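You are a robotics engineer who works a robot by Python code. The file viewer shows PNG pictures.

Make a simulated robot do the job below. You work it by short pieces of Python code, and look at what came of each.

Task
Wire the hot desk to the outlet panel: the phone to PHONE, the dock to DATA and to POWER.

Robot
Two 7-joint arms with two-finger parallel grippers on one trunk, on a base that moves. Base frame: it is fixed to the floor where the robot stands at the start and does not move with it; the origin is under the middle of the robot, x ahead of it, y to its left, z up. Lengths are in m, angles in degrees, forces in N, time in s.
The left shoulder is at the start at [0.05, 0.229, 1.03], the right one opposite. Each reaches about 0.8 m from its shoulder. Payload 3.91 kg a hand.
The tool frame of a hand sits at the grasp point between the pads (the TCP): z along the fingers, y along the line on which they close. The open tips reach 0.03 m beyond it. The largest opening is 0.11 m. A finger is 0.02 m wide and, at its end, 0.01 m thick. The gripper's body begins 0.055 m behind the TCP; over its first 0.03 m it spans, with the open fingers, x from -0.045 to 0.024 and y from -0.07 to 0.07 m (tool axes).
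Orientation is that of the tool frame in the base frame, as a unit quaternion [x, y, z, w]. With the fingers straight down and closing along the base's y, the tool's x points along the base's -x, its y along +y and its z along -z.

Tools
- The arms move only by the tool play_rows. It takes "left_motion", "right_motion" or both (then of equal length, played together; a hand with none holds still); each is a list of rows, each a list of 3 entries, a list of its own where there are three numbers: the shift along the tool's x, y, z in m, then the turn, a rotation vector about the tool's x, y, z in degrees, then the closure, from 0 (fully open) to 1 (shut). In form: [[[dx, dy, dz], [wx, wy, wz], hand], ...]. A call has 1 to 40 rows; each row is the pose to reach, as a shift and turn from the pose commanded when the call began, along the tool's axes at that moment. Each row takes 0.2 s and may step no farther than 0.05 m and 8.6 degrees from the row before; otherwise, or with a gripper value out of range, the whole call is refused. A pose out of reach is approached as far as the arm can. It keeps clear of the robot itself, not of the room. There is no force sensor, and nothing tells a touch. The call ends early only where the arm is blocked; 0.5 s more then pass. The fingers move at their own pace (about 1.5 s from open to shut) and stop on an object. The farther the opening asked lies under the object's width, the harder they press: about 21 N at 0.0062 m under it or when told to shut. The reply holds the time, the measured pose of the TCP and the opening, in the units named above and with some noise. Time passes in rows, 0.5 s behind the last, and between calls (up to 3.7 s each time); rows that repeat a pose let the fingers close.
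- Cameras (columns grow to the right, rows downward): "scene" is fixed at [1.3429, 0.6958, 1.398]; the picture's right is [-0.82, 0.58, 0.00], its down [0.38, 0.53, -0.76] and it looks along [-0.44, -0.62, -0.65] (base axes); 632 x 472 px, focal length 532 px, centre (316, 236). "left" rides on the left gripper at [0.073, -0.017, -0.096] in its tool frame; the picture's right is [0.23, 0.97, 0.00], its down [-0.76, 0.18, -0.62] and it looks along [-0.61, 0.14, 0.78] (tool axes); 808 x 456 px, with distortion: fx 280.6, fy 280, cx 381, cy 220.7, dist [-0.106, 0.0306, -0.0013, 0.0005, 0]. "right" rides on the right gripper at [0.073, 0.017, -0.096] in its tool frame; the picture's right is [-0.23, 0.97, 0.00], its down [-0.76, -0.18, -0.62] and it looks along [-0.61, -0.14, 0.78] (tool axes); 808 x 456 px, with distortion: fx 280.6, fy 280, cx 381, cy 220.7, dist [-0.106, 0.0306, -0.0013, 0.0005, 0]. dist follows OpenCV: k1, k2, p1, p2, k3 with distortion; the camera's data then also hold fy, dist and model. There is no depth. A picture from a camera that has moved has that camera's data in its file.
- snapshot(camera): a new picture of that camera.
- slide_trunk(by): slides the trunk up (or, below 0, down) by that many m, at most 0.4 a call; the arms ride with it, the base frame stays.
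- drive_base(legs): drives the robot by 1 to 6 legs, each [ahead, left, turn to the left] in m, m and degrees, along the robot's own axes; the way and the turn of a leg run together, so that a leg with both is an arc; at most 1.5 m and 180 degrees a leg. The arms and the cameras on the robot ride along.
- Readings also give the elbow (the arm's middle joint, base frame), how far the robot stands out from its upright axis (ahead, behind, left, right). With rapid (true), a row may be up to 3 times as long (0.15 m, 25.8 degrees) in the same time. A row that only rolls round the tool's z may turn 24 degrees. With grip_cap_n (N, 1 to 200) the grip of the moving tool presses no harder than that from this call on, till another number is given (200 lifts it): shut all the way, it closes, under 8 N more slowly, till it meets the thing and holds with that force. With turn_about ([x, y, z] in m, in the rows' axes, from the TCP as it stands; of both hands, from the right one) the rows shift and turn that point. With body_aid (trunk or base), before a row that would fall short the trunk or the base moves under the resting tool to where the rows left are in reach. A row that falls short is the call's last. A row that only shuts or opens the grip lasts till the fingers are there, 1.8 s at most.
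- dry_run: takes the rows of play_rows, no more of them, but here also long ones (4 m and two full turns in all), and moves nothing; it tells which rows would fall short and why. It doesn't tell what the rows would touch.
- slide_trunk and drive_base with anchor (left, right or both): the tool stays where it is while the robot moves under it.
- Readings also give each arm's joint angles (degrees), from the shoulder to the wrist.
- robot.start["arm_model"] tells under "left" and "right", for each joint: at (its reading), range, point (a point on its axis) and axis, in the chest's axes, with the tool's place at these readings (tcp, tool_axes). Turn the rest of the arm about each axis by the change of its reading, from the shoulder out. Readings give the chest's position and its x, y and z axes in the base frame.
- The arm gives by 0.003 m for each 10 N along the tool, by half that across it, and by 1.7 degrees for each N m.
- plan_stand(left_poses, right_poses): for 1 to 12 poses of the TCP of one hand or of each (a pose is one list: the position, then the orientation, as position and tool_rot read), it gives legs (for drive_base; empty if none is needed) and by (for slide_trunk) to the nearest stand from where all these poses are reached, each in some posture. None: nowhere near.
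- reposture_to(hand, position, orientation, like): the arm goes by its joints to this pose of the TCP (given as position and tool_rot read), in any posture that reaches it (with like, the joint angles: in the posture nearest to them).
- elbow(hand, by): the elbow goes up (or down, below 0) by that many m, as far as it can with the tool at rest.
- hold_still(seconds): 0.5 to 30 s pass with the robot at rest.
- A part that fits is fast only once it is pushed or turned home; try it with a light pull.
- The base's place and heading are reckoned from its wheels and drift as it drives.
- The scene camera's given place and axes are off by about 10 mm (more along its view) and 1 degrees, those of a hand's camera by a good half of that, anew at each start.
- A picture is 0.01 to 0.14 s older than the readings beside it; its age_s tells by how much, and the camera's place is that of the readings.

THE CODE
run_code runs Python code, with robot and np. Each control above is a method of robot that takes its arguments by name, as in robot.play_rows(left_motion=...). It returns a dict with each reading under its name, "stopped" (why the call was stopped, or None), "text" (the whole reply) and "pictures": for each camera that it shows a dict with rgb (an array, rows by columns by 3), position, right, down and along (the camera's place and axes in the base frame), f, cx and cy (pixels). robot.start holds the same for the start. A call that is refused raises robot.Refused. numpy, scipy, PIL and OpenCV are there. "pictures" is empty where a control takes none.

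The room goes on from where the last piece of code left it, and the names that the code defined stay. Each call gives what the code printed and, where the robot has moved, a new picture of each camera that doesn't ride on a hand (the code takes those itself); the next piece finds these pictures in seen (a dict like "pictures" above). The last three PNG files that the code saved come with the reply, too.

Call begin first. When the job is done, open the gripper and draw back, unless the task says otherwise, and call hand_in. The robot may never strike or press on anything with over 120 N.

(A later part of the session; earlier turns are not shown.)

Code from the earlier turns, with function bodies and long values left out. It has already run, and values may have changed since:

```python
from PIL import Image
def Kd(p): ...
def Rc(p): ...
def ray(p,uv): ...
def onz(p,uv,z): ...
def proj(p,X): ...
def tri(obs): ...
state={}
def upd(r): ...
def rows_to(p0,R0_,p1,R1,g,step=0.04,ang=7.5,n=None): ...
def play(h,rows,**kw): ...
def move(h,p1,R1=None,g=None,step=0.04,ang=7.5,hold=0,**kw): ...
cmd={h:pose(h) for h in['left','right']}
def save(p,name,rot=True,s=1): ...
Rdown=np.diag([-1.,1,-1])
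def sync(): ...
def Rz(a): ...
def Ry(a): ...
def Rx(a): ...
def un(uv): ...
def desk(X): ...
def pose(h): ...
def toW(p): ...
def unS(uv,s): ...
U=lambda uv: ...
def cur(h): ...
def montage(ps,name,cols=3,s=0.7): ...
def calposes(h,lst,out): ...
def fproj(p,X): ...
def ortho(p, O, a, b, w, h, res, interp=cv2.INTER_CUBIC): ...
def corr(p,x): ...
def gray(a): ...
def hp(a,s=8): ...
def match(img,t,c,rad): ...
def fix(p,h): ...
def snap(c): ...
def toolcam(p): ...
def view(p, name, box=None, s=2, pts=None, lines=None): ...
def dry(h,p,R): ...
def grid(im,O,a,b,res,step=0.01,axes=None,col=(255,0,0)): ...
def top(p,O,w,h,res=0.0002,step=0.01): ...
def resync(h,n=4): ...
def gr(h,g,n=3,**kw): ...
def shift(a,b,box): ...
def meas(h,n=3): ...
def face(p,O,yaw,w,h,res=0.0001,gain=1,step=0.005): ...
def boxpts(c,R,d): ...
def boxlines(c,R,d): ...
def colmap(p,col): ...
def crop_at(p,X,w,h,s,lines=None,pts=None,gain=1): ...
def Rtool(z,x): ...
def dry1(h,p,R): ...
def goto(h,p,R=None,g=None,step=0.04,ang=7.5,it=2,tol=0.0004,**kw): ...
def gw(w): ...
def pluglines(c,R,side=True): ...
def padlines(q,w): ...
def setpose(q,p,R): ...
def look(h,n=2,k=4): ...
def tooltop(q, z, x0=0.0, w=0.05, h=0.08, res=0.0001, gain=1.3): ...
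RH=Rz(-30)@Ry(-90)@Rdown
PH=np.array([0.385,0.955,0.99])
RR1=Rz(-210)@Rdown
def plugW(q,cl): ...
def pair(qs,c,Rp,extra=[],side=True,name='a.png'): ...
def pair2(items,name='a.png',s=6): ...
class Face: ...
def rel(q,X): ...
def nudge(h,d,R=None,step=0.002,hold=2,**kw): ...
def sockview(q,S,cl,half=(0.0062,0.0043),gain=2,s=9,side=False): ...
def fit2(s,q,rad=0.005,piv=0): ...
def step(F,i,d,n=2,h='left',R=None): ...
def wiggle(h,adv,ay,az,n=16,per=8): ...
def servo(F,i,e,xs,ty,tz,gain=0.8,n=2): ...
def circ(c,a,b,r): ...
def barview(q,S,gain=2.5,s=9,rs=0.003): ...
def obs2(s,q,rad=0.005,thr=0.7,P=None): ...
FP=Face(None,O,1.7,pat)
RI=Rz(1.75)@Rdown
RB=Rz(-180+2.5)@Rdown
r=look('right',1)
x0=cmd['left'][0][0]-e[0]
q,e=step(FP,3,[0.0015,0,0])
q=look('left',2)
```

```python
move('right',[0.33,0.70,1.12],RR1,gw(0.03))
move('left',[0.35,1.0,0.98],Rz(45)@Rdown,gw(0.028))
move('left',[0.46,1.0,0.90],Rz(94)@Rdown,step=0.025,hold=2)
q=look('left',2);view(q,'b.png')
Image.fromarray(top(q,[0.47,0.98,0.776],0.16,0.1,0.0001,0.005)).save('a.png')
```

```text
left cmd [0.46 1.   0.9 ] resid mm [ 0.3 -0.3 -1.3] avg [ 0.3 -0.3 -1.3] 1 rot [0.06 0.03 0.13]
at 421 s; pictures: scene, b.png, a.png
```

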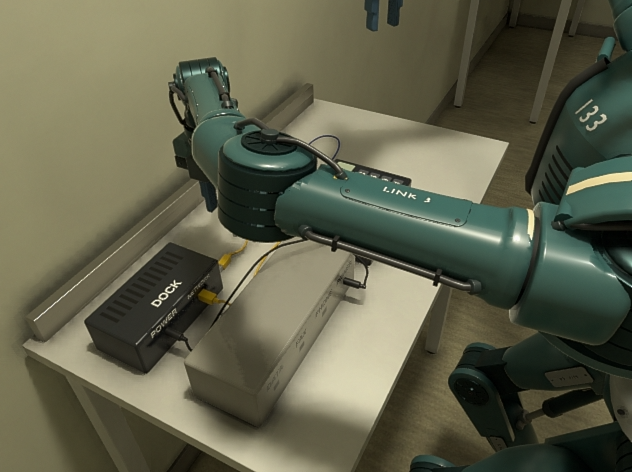

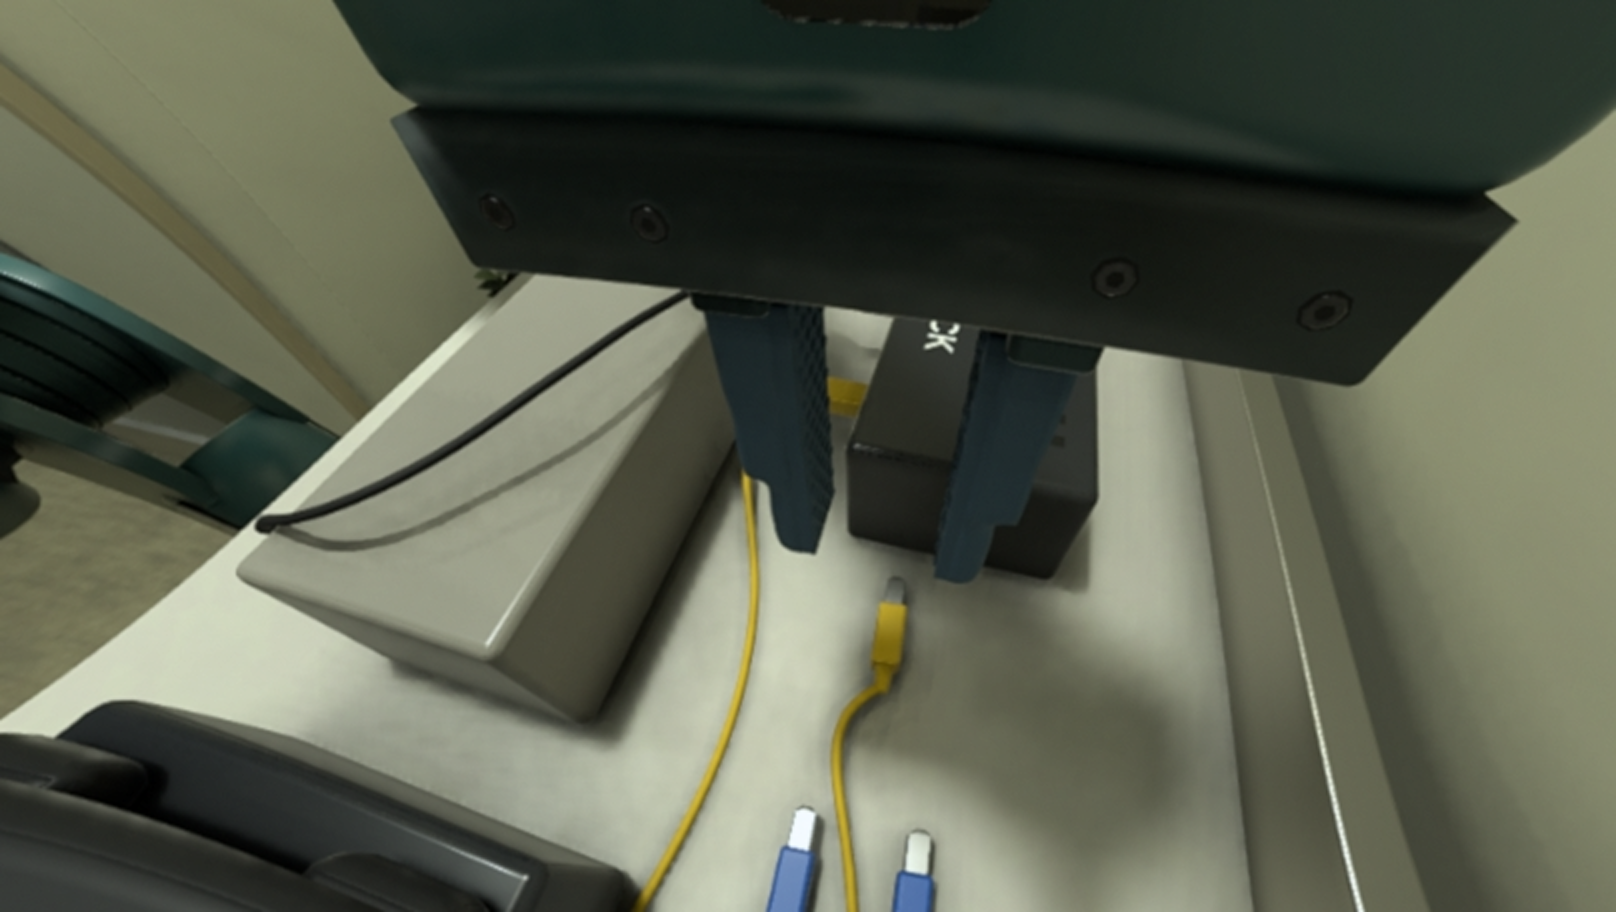

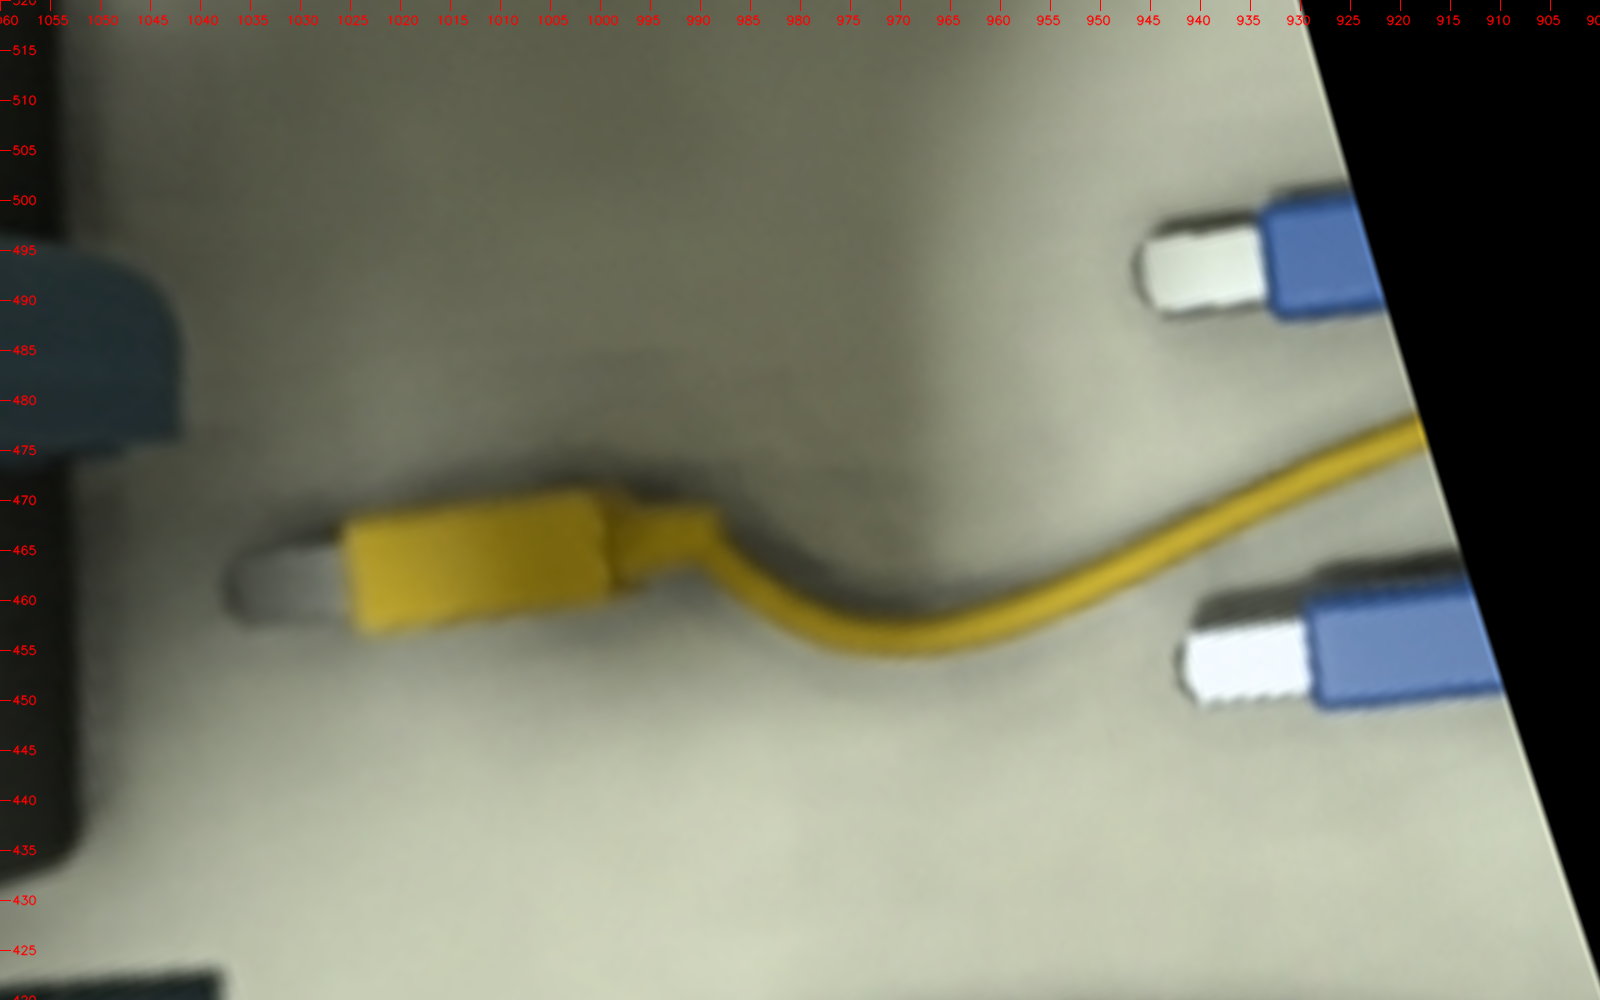

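```python
print(cmd['left'], cmd['right'])
q=look('left',2)
from PIL import Image
Image.fromarray(q['rgb']).save('l.png')
s=snap('scene')
Image.fromarray(s['rgb']).save('s.png')
print(q.keys())
```

```text
(array([0.46, 1.  , 0.9 ]), array([[ 0.0698, -0.9976,  0.    ],
       [-0.9976, -0.0698,  0.    ],
       [ 0.    ,  0.    , -1.    ]])) (array([0.33, 0.7 , 1.12]), array([[ 0.866, -0.5  ,  0.   ],
       [-0.5  , -0.866,  0.   ],
       [ 0.   ,  0.   , -1.   ]]))
left cmd [0.46 1.   0.9 ] resid mm [ 0.3 -0.3 -1.3] avg [ 0.3 -0.3 -1.3] 1 rot [0.06 0.03 0.13]
dict_keys(['position', 'right', 'down', 'along', 'f', 'cx', 'cy', 'fy', 'dist', 'model', 'age_s', 'rgb', 'tool', 'hand', 'raw', 'cmd'])
at 421 s; pictures: l.png, s.png
```

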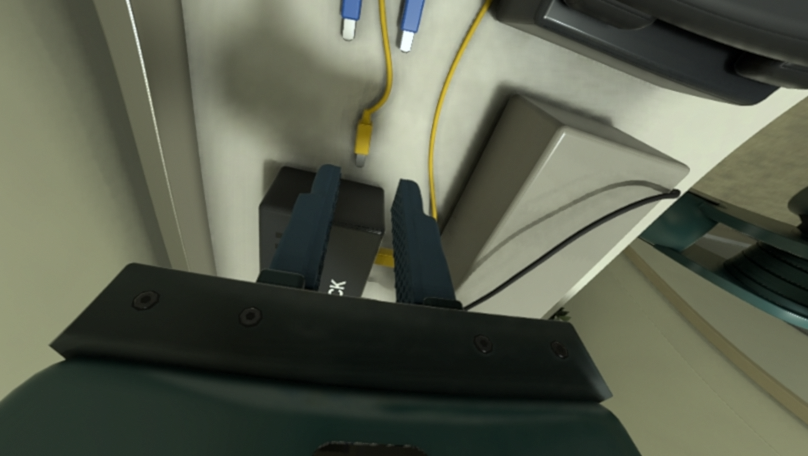

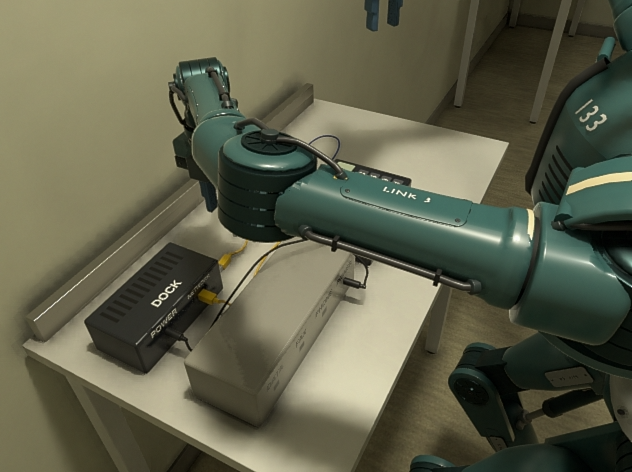

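```python
Rg=Rz(97)@Rdown
pb=np.array([0.464,1.012,0])
pT=pb-0.0035*(Rz(97)@[1,0,0])
move('left',[pT[0],pT[1],0.84],Rg,hold=2)
q=look('left',2)
Image.fromarray(tooltop(q,q['tool'][0][2]-0.776,w=0.06,h=0.09)).save('a.png') if isinstance(tooltop(q,0.06),np.ndarray) else tooltop(q,q['tool'][0][2]-0.776,w=0.06,h=0.09).save('a.png')
Image.fromarray(q['rgb']).save('l.png')
```

```text
left cmd [0.4644 1.0085 0.84  ] resid mm [-1.7  2.3 -1.3] avg [-0.7  1.  -1.3] 2 rot [-0.01  0.22 -0.26]
at 422 s; pictures: scene, a.png, l.png
```

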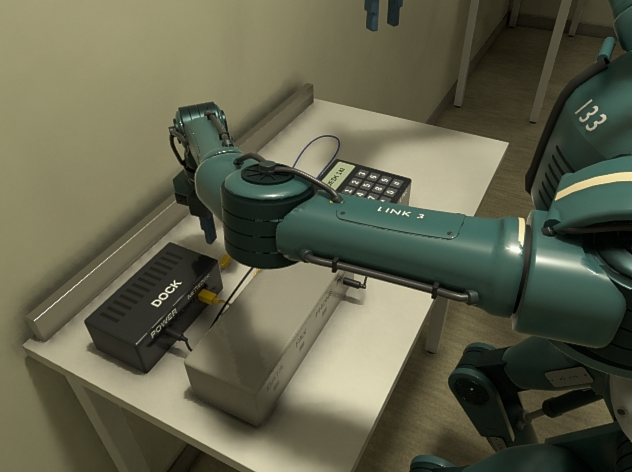

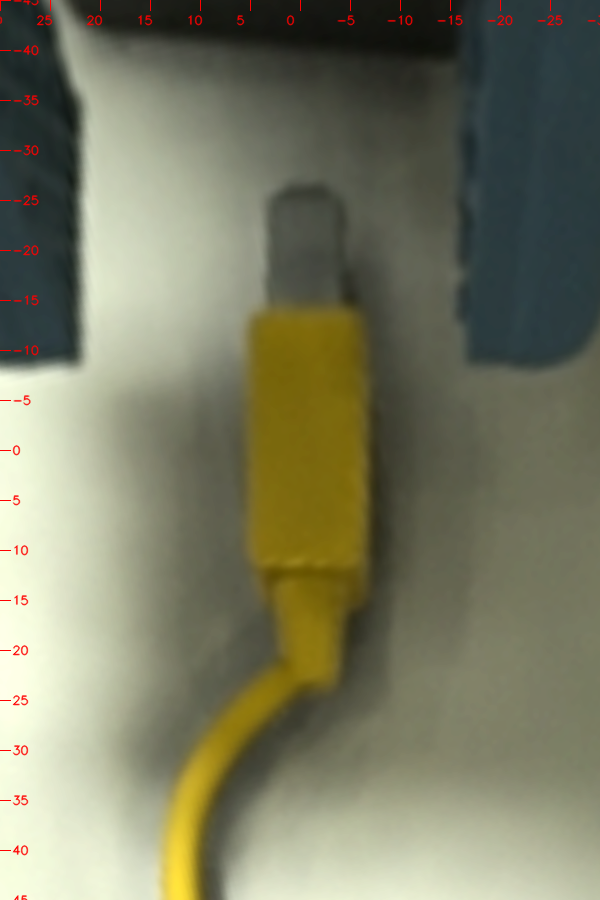

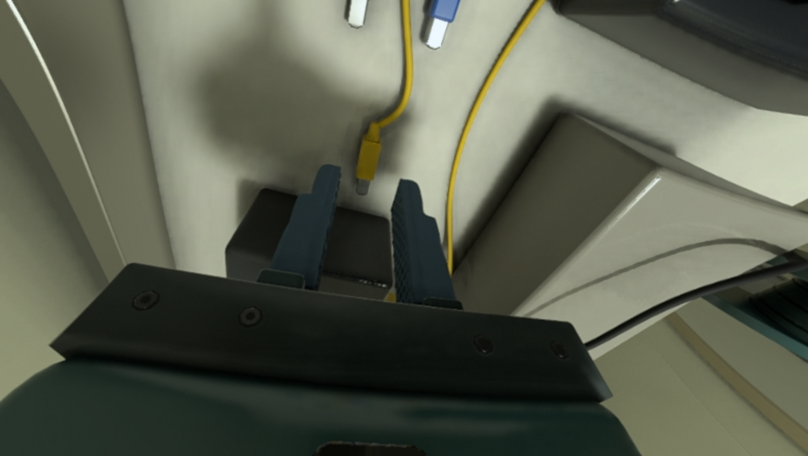

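```python
nudge('left',[0.003,-0.0007,0.03],step=0.01)
q=look('left',2)
tooltop(q,q['tool'][0][2]-0.776,w=0.06,h=0.09).save('a.png')
print(q['tool'][0])
```

```text
left cmd [0.4655 1.0056 0.81  ] resid mm [ 0.2 -0.7 -0.9] avg [-0.8  0.8 -1.1] 2 rot [ 0.04  0.09 -0.15]
Traceback (most recent call last):
  File "code90", line 3, in <module>
    tooltop(q,q['tool'][0][2]-0.776,w=0.06,h=0.09).save('a.png')
    ^^^^^^^^^^^^^^^^^^^^^^^^^^^^^^^^^^^^^^^^^^^^^^^^^^^
AttributeError: 'numpy.ndarray' object has no attribute 'save'. Did you mean: 'ravel'?
at 424 s; pictures: scene
```

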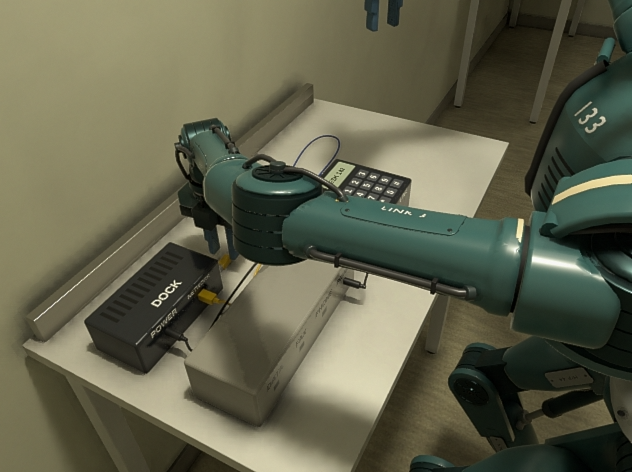

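```python
def sv(a,n='a.png'): Image.fromarray(a).save(n)
sv(tooltop(q,q['tool'][0][2]-0.776,w=0.06,h=0.09))
print(q['tool'][0])
```

```text
[0.4647 1.0064 0.8089]
at 424 s; pictures: a.png
```

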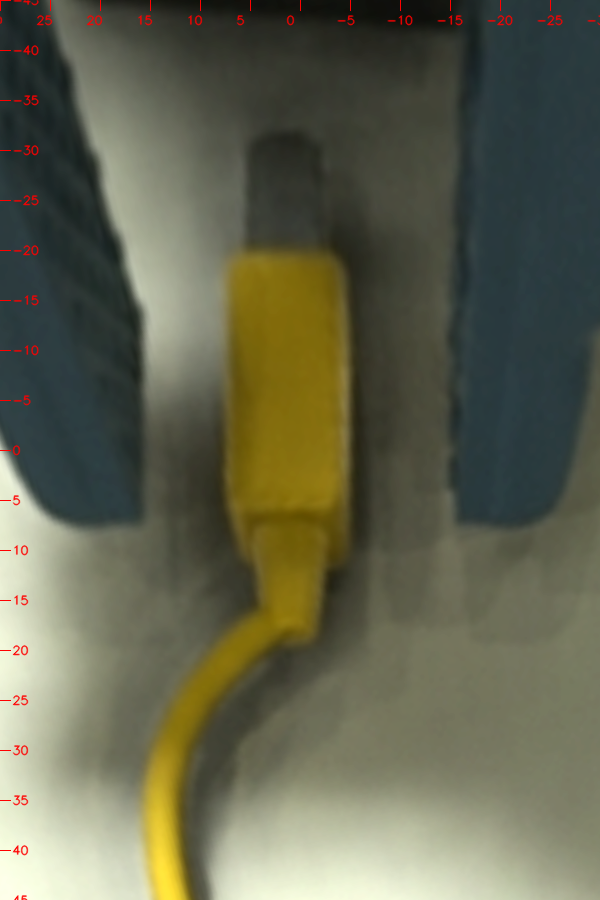

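```python
nudge('left',[-0.0025,0.0011,0.0],step=0.003,hold=0)
nudge('left',[0,0,0.0158],step=0.005)
q=look('left',2)
sv(tooltop(q,q['tool'][0][2]-0.776,w=0.06,h=0.09))
print(q['tool'][0])
```

```text
left cmd [0.4641 1.008  0.7942] resid mm [1.1 0.4 0.2] avg [-0.1  0.6 -0.7] 3 rot [ 0.    0.07 -0.14]
[0.464  1.0086 0.7935]
at 425 s; pictures: scene, a.png
```

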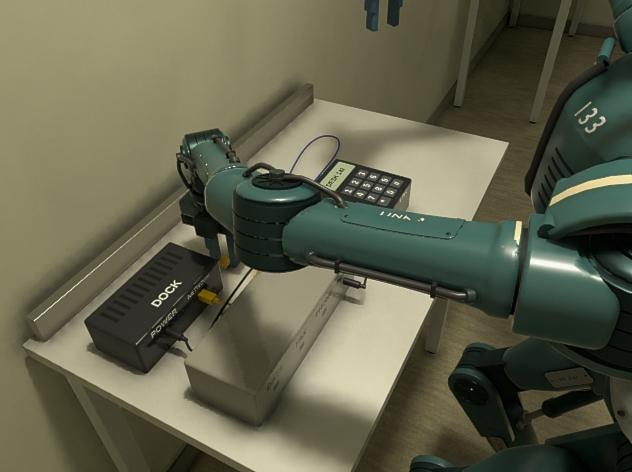

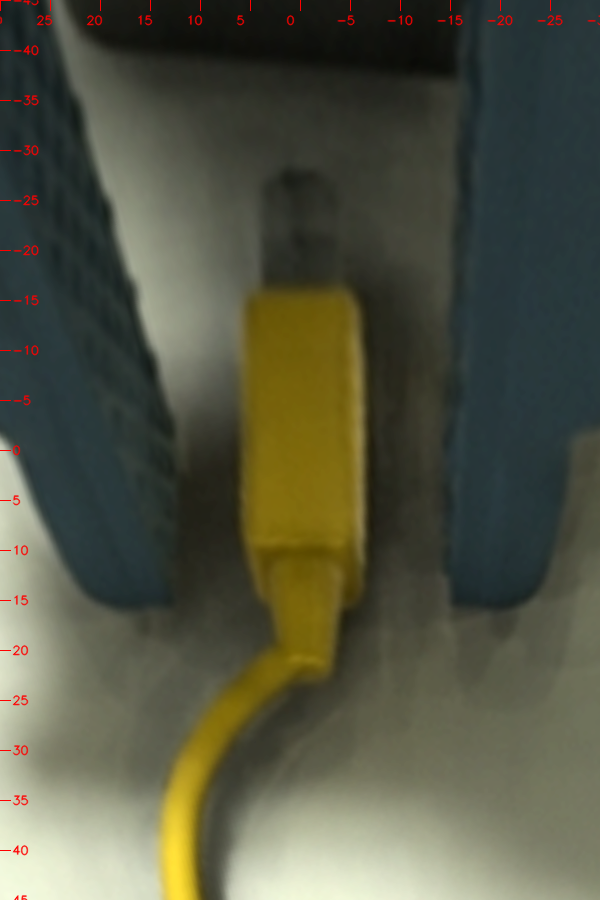

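```python
nudge('left',[0.0007,-0.0003,0.0],step=0.003,hold=1)
gr('left',1,3)
p,R=cmd['left']
move('left',p+[0,0,0.06],step=0.008,hold=1)
q=look('left',2);sv(q['rgb'],'l.png')
qr=look('right',2);sv(qr['rgb'],'r.png')
print(state['left_grip_width'])
```

```text
width 0.011
left cmd [0.4645 1.0073 0.8542] resid mm [ 2.4 -0.8  0.9] avg [ 0.5  0.3 -0.3] 4 rot [0.12 0.08 0.23]
right cmd [0.33 0.7  1.12] resid mm [-0.5  0.8 -1.6] avg [-0.5  0.8 -1.6] 1 rot [ 0.08  0.33 -0.17]
0.011
at 429 s; pictures: scene, l.png, r.png
```

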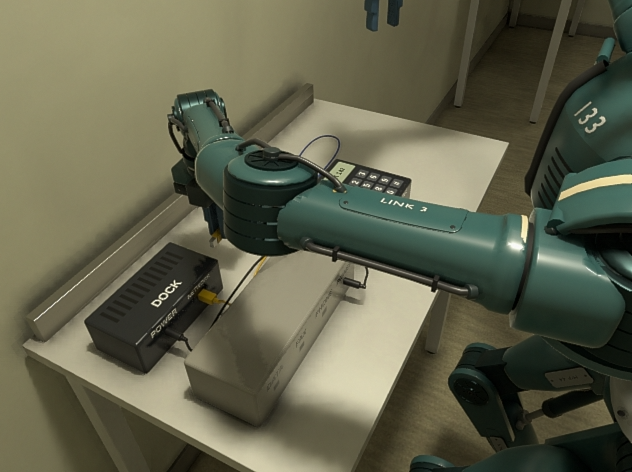

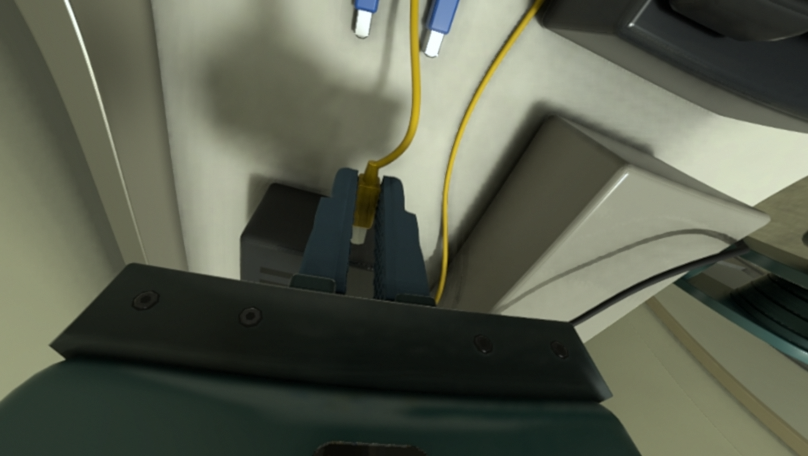

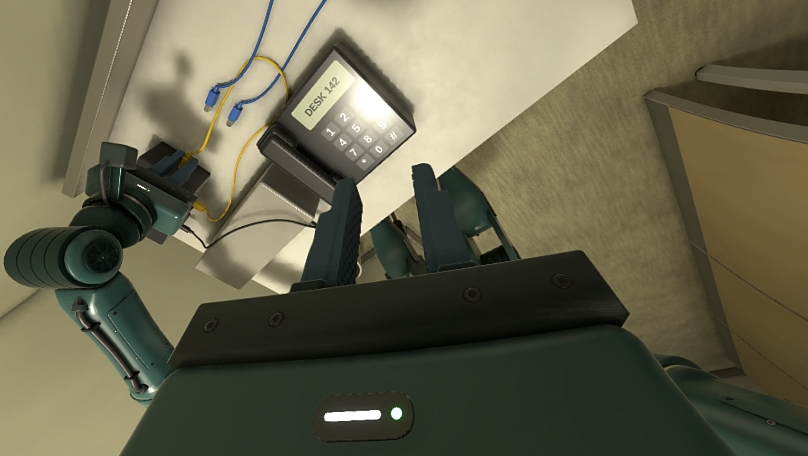

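```python
move('left',[0.44,0.99,0.90],Rz(80)@Rdown,step=0.008,hold=0)
qr=look('right',2);sv(view(qr,'x.png',(100,0,400,260),3) if False else qr['rgb'],'r0.png')
move('left',[0.42,0.97,0.98],Rz(20)@Ry(-30)@Rdown,step=0.008,ang=5,hold=1)
qr=look('right',2);sv(qr['rgb'],'r.png')
print(state['left_grip_width'])
```

```text
right cmd [0.33 0.7  1.12] resid mm [ 0.  -0.1 -1.2] avg [-0.2  0.4 -1.4] 2 rot [ 0.07  0.26 -0.22]
right cmd [0.33 0.7  1.12] resid mm [ 0.  -0.1 -1.2] avg [-0.2  0.4 -1.4] 2 rot [ 0.07  0.25 -0.22]
0.011
at 435 s; pictures: scene, r0.png, r.png
```

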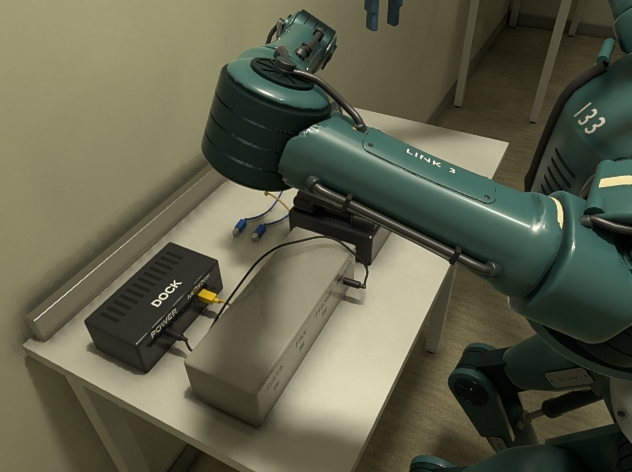

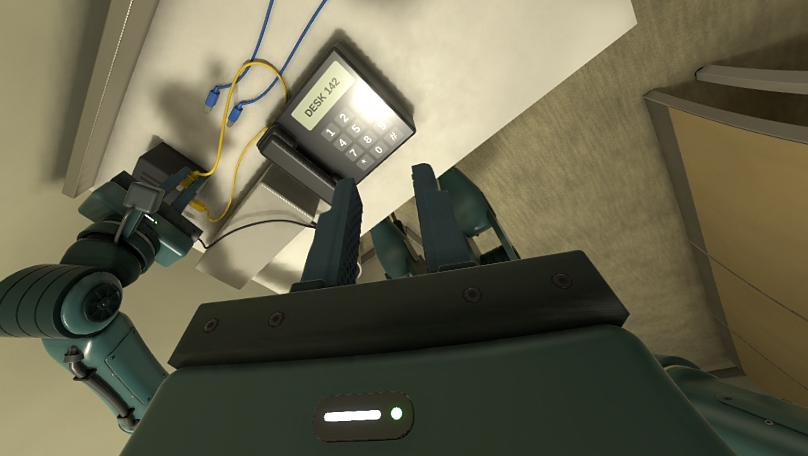

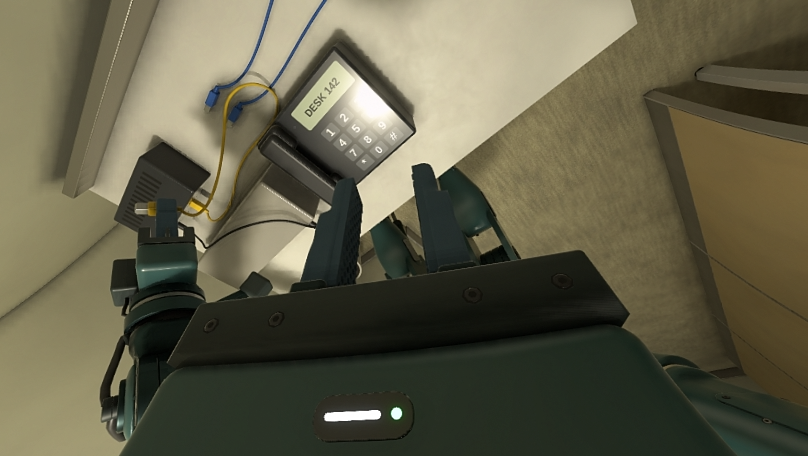

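```python
move('left',PH,RH,step=0.01,ang=5,hold=1)
cl=np.array([-0.0036,0,0.0235])
pL,RL=cmd['left']
tipend=pL+RL@(cl+[-0.026,0,0]);print(tipend, pL+np.array([0.0191,-0.0148,0.0477]))
tgt=pL+np.array([0.0191,-0.0148,0.0477])
move('right',tgt+[0,0,0.075],RR1,hold=2)
ql=look('left',2);qr=look('right',2)
c,Rp=plugW(ql,cl)
pair2([(ql,True),(qr,True)])
sv(qr['rgb'],'r.png')
```

```text
[0.4054 0.9432 1.0196] [0.4041 0.9402 1.0377]
left cmd [0.385 0.955 0.99 ] resid mm [-1.  -1.3  0.8] avg [-1.  -1.3  0.8] 1 rot [ 0.15 -0.03  0.14]
right cmd [0.4041 0.9402 1.1127] resid mm [ 1.7  1.4 -3.1] avg [ 1.7  1.4 -3.1] 1 rot [ 0.06  0.36 -0.2 ]
at 440 s; pictures: scene, a.png, r.png
```

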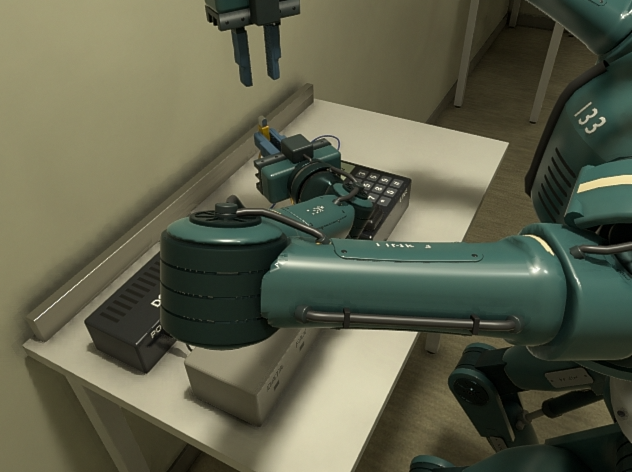

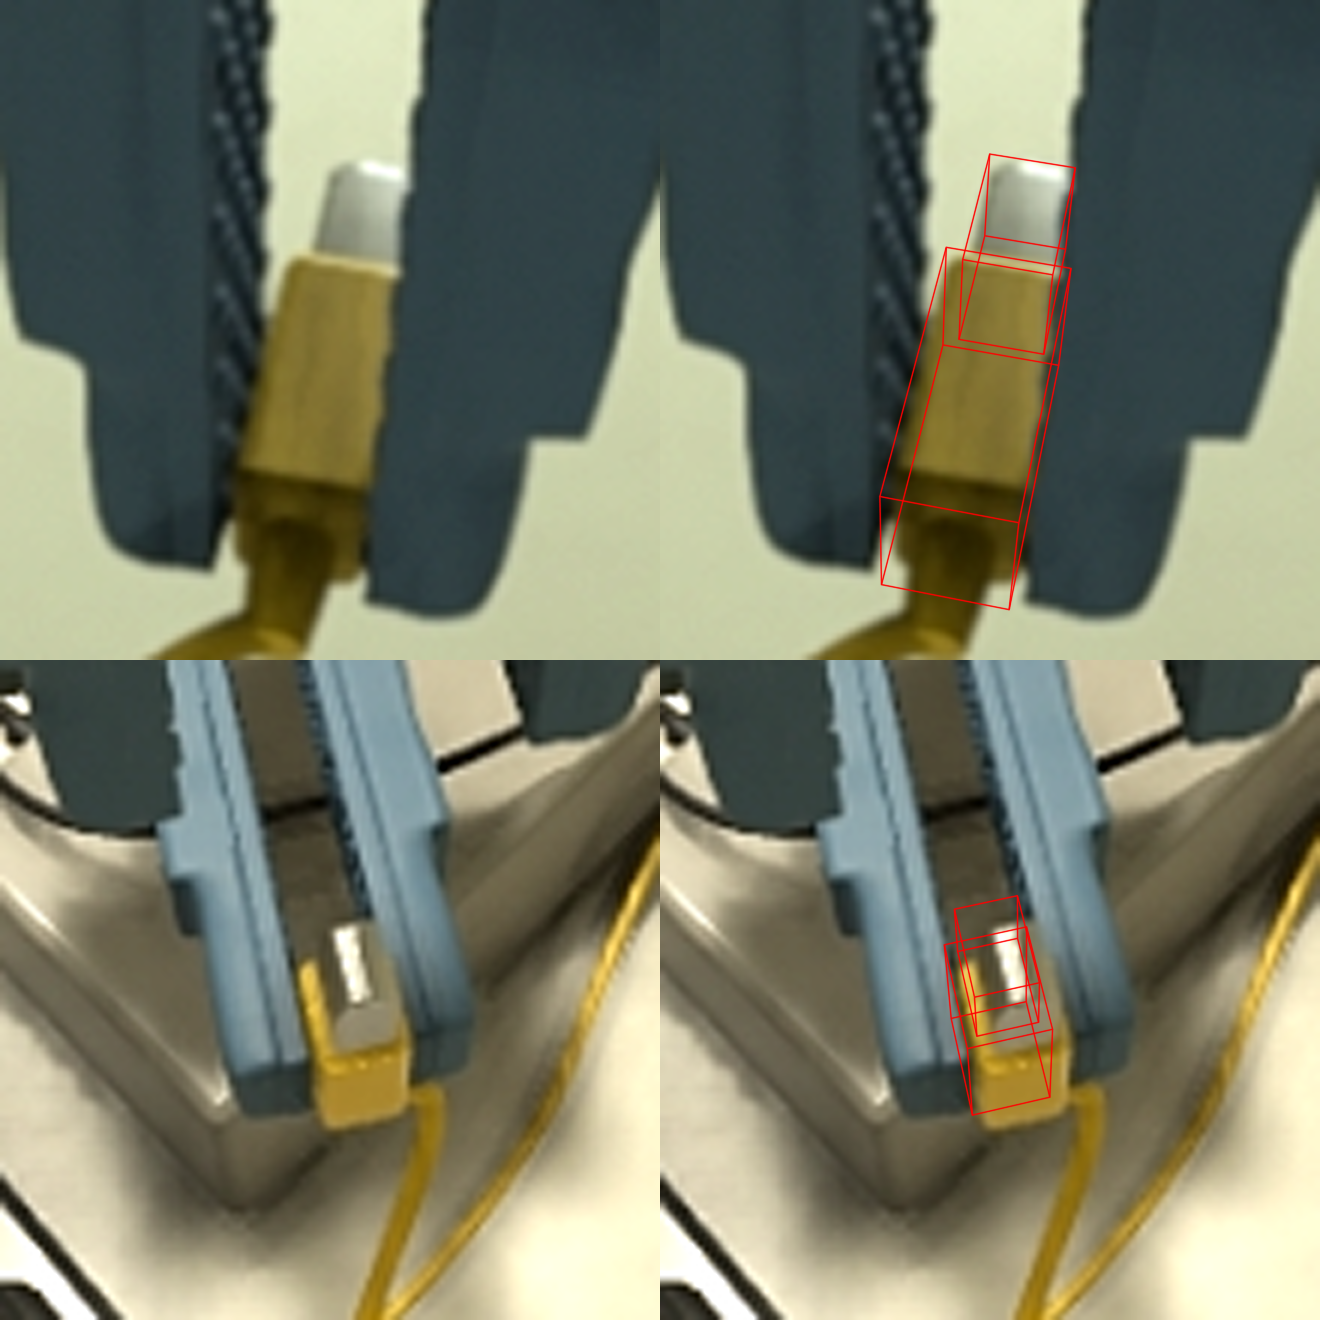

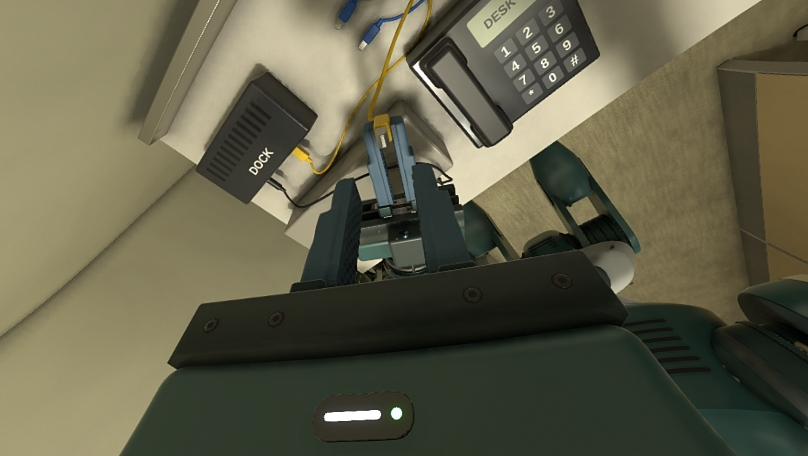

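```python
move('right',tgt+[0,0,0.025],RR1,g=gw(0.02),step=0.01,hold=3)
ql=look('left',2);qr=look('right',2)
c,Rp=plugW(ql,cl)
pair2([(ql,True),(qr,True)])
print(rel(qr,c+Rp@[0.026,0,0]))
```

```text
left cmd [0.385 0.955 0.99 ] resid mm [-0.9 -0.9  0.8] avg [-1.  -1.1  0.8] 2 rot [ 0.13 -0.03  0.15]
right cmd [0.4041 0.9402 1.0627] resid mm [ 1.2  0.7 -1.1] avg [ 1.5  1.  -2.1] 2 rot [ 0.01  0.39 -0.17]
[-0.0013 -0.0003  0.0402]
at 442 s; pictures: scene, a.png
```

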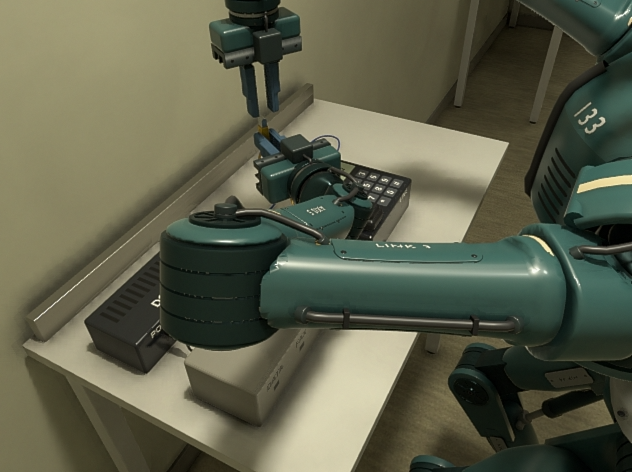

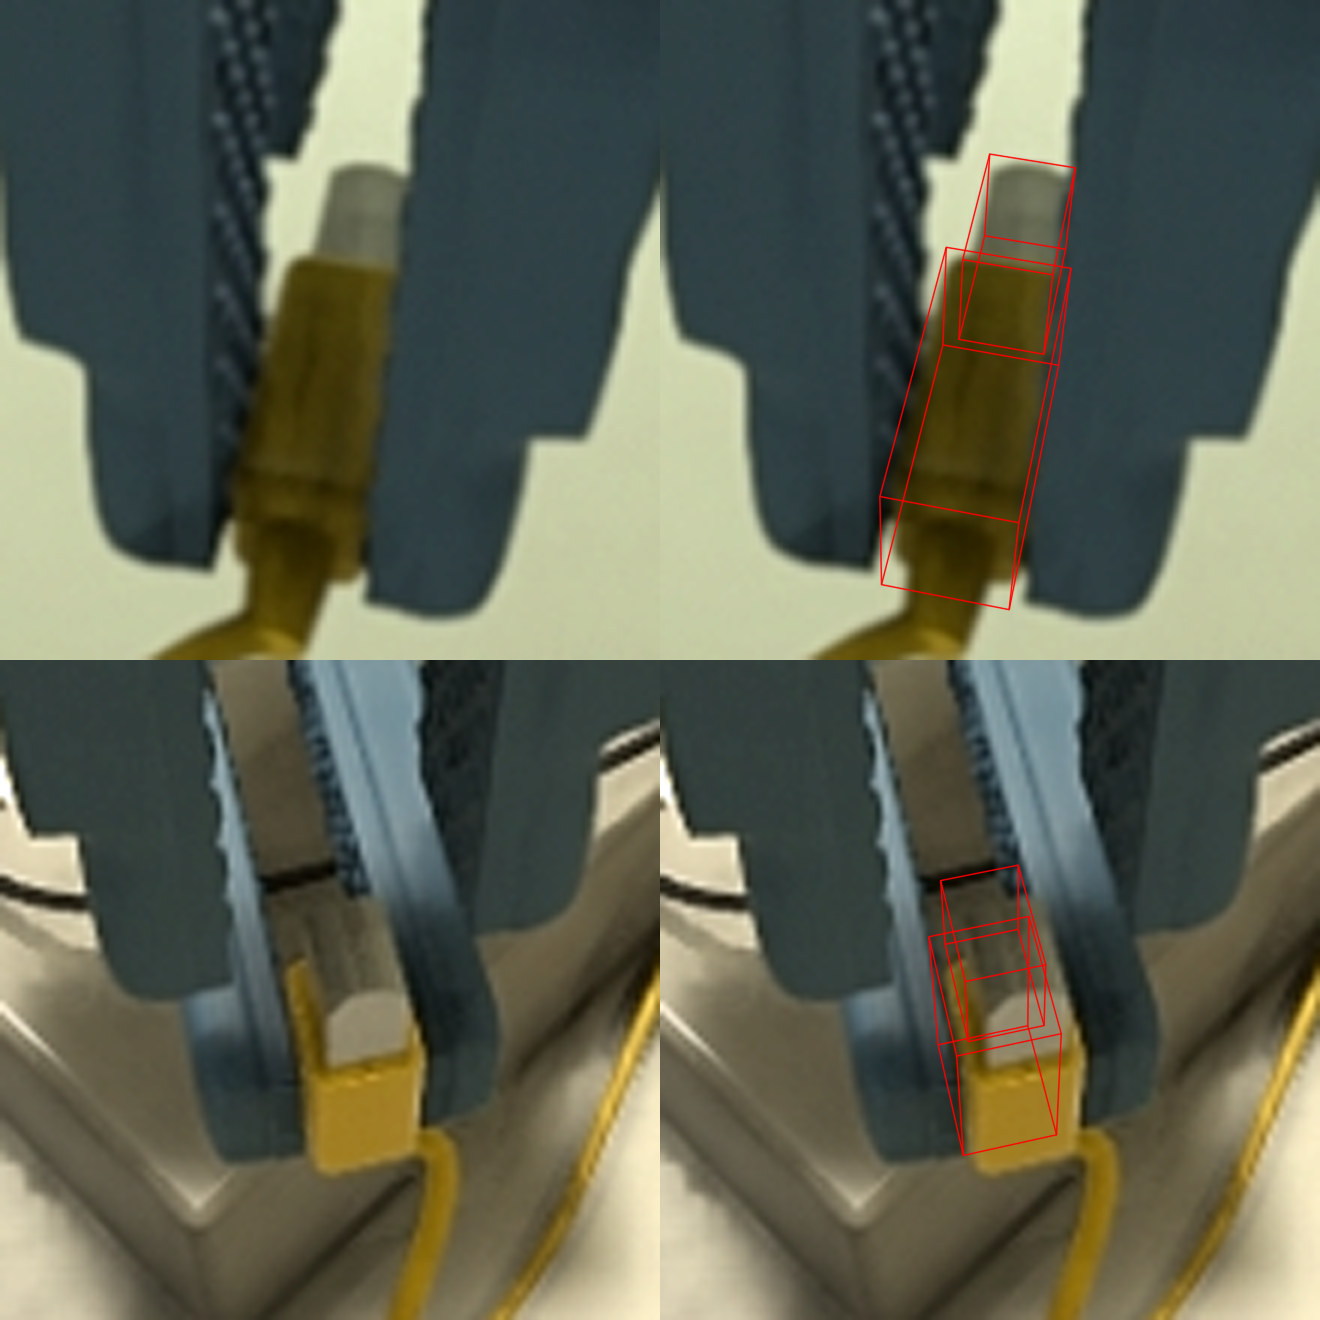

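```python
ql0=setpose(ql,*cmd['left']);qr0=setpose(qr,*cmd['right'])
c,Rp=plugW(ql0,cl)
print(rel(qr0,c+Rp@[0.026,0,0]))
pair2([(qr0,True)])
zt=rel(qr0,c+Rp@[0.013,0,0])[2];print(zt)
sv(tooltop(qr,zt,w=0.05,h=0.05),'b.png')
```

```text
[-0.0004 -0.0033  0.0431]
0.05610000000000005
at 442 s; pictures: a.png, b.png
```

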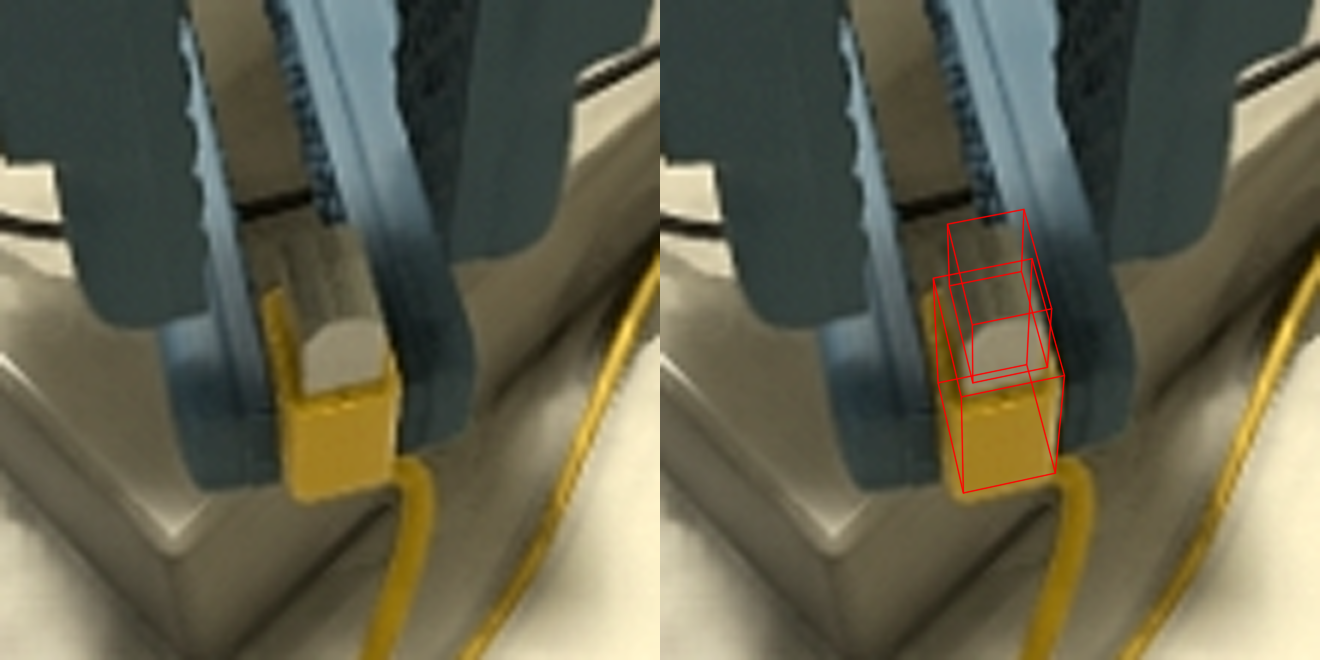

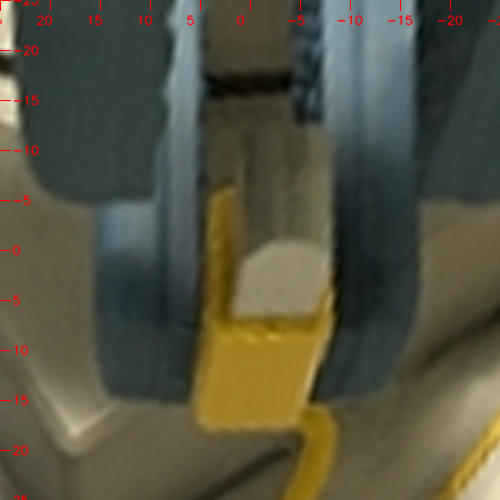

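```python
nudge('right',[0.0005,-0.002,0.0],step=0.003,hold=0)
nudge('right',[0,0,0.0243],step=0.005,hold=2)
print(cmd['right'][0]-cmd['left'][0])
ql=look('left',2);qr=look('right',2)
ql0=setpose(ql,*cmd['left']);qr0=setpose(qr,*cmd['right'])
c,Rp=plugW(ql0,cl)
pair2([(ql0,True),(qr0,True)])
zt=rel(qr0,c+Rp@[0.013,0,0])[2];print(zt)
sv(tooltop(qr,zt,w=0.05,h=0.05),'b.png')
```

```text
[ 0.0205 -0.0133  0.0484]
left cmd [0.385 0.955 0.99 ] resid mm [-0.9 -0.9  0.8] avg [-1.  -1.1  0.8] 2 rot [ 0.13 -0.04  0.15]
right cmd [0.4055 0.9417 1.0384] resid mm [ 0.7 -0.3 -1.8] avg [ 0.9  0.2 -1.4] 2 rot [ 0.07  0.39 -0.12]
0.03180000000000006
at 444 s; pictures: scene, a.png, b.png
```

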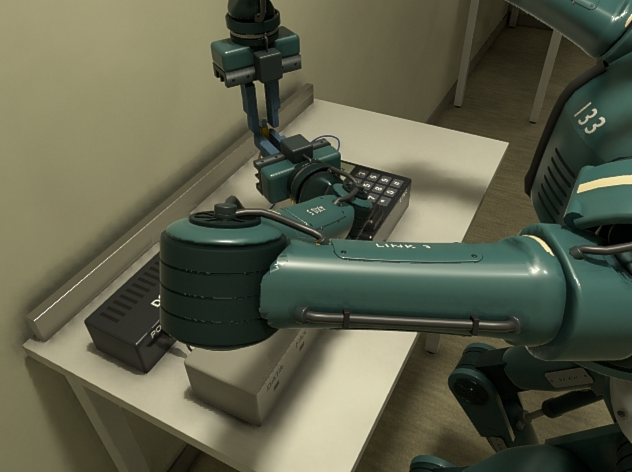

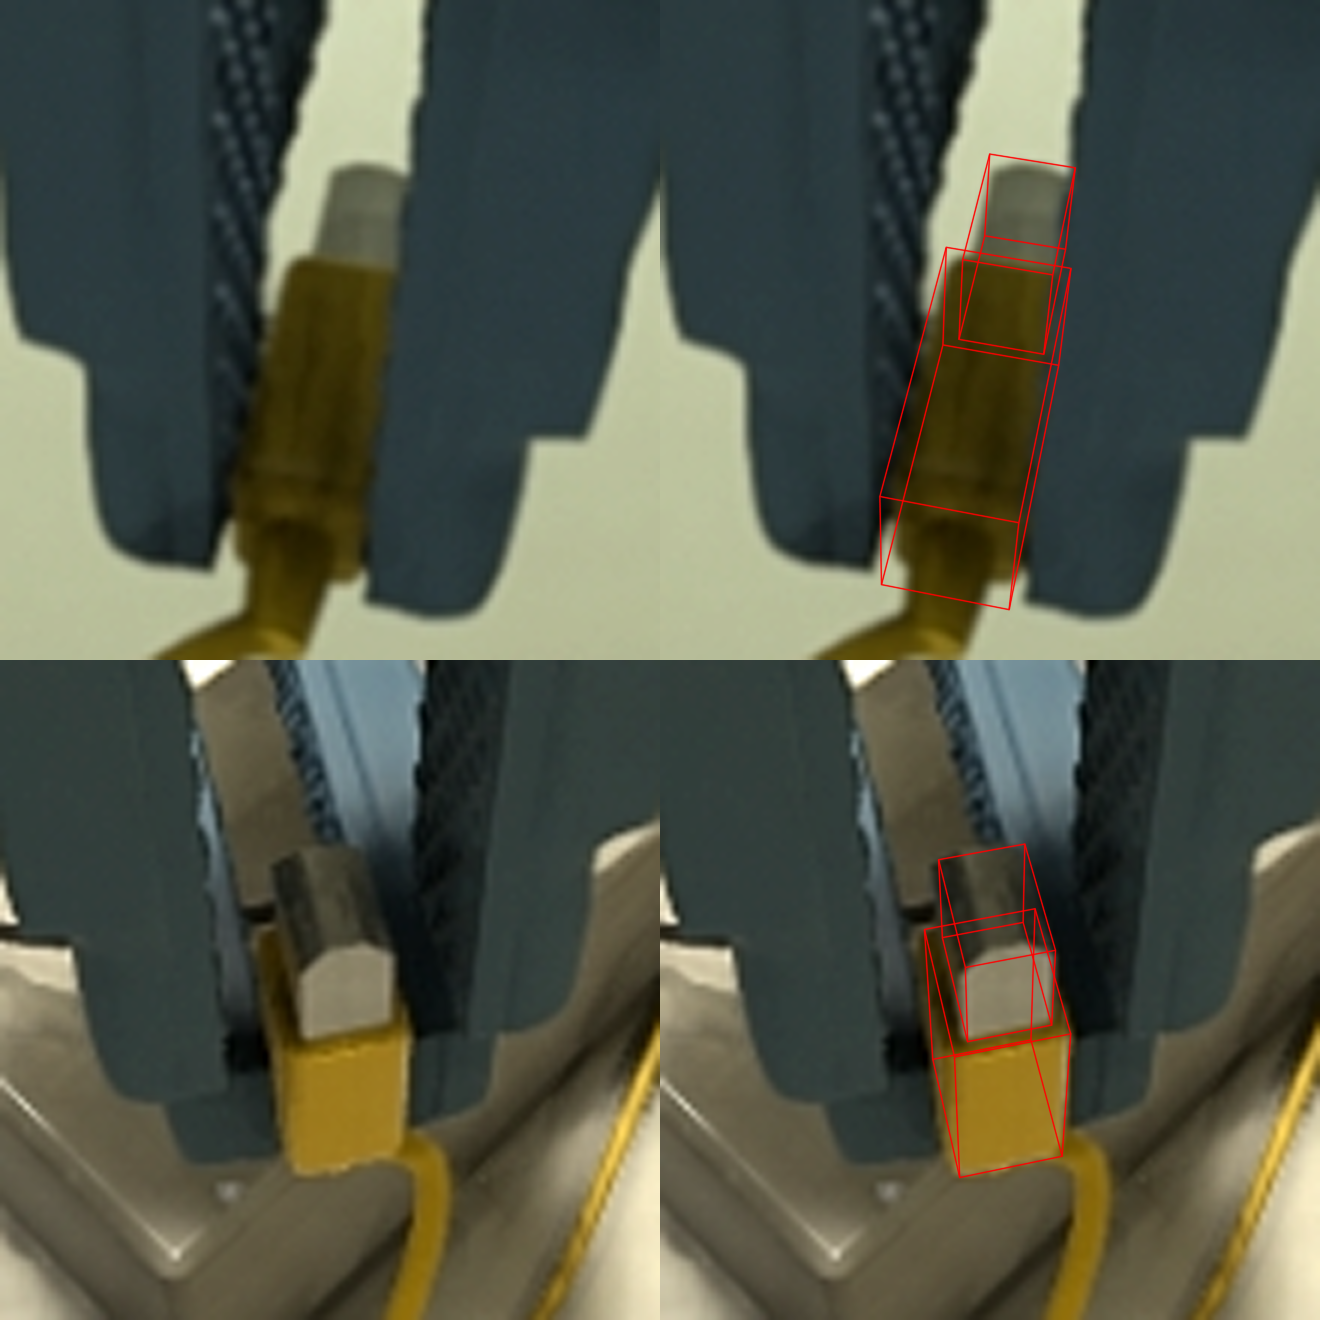

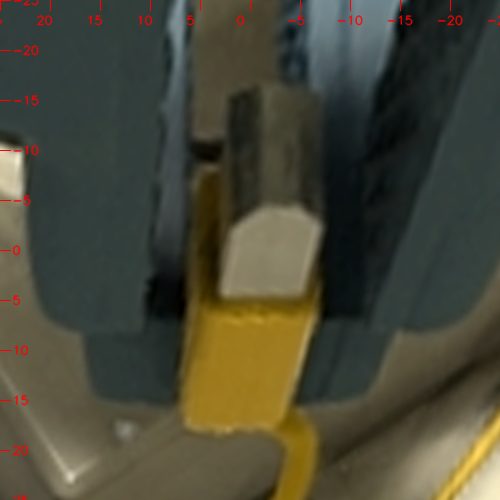

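```python
gr('right',1,3)
qr=look('right',2);qr0=setpose(qr,*cmd['right'])
pair2([(qr0,True)])
```

```text
width 0.0109
right cmd [0.4055 0.9417 1.0384] resid mm [ 0.8 -0.1 -1.7] avg [ 1.   0.3 -1.4] 2 rot [ 0.11  0.37 -0.09]
at 446 s; pictures: scene, a.png
```

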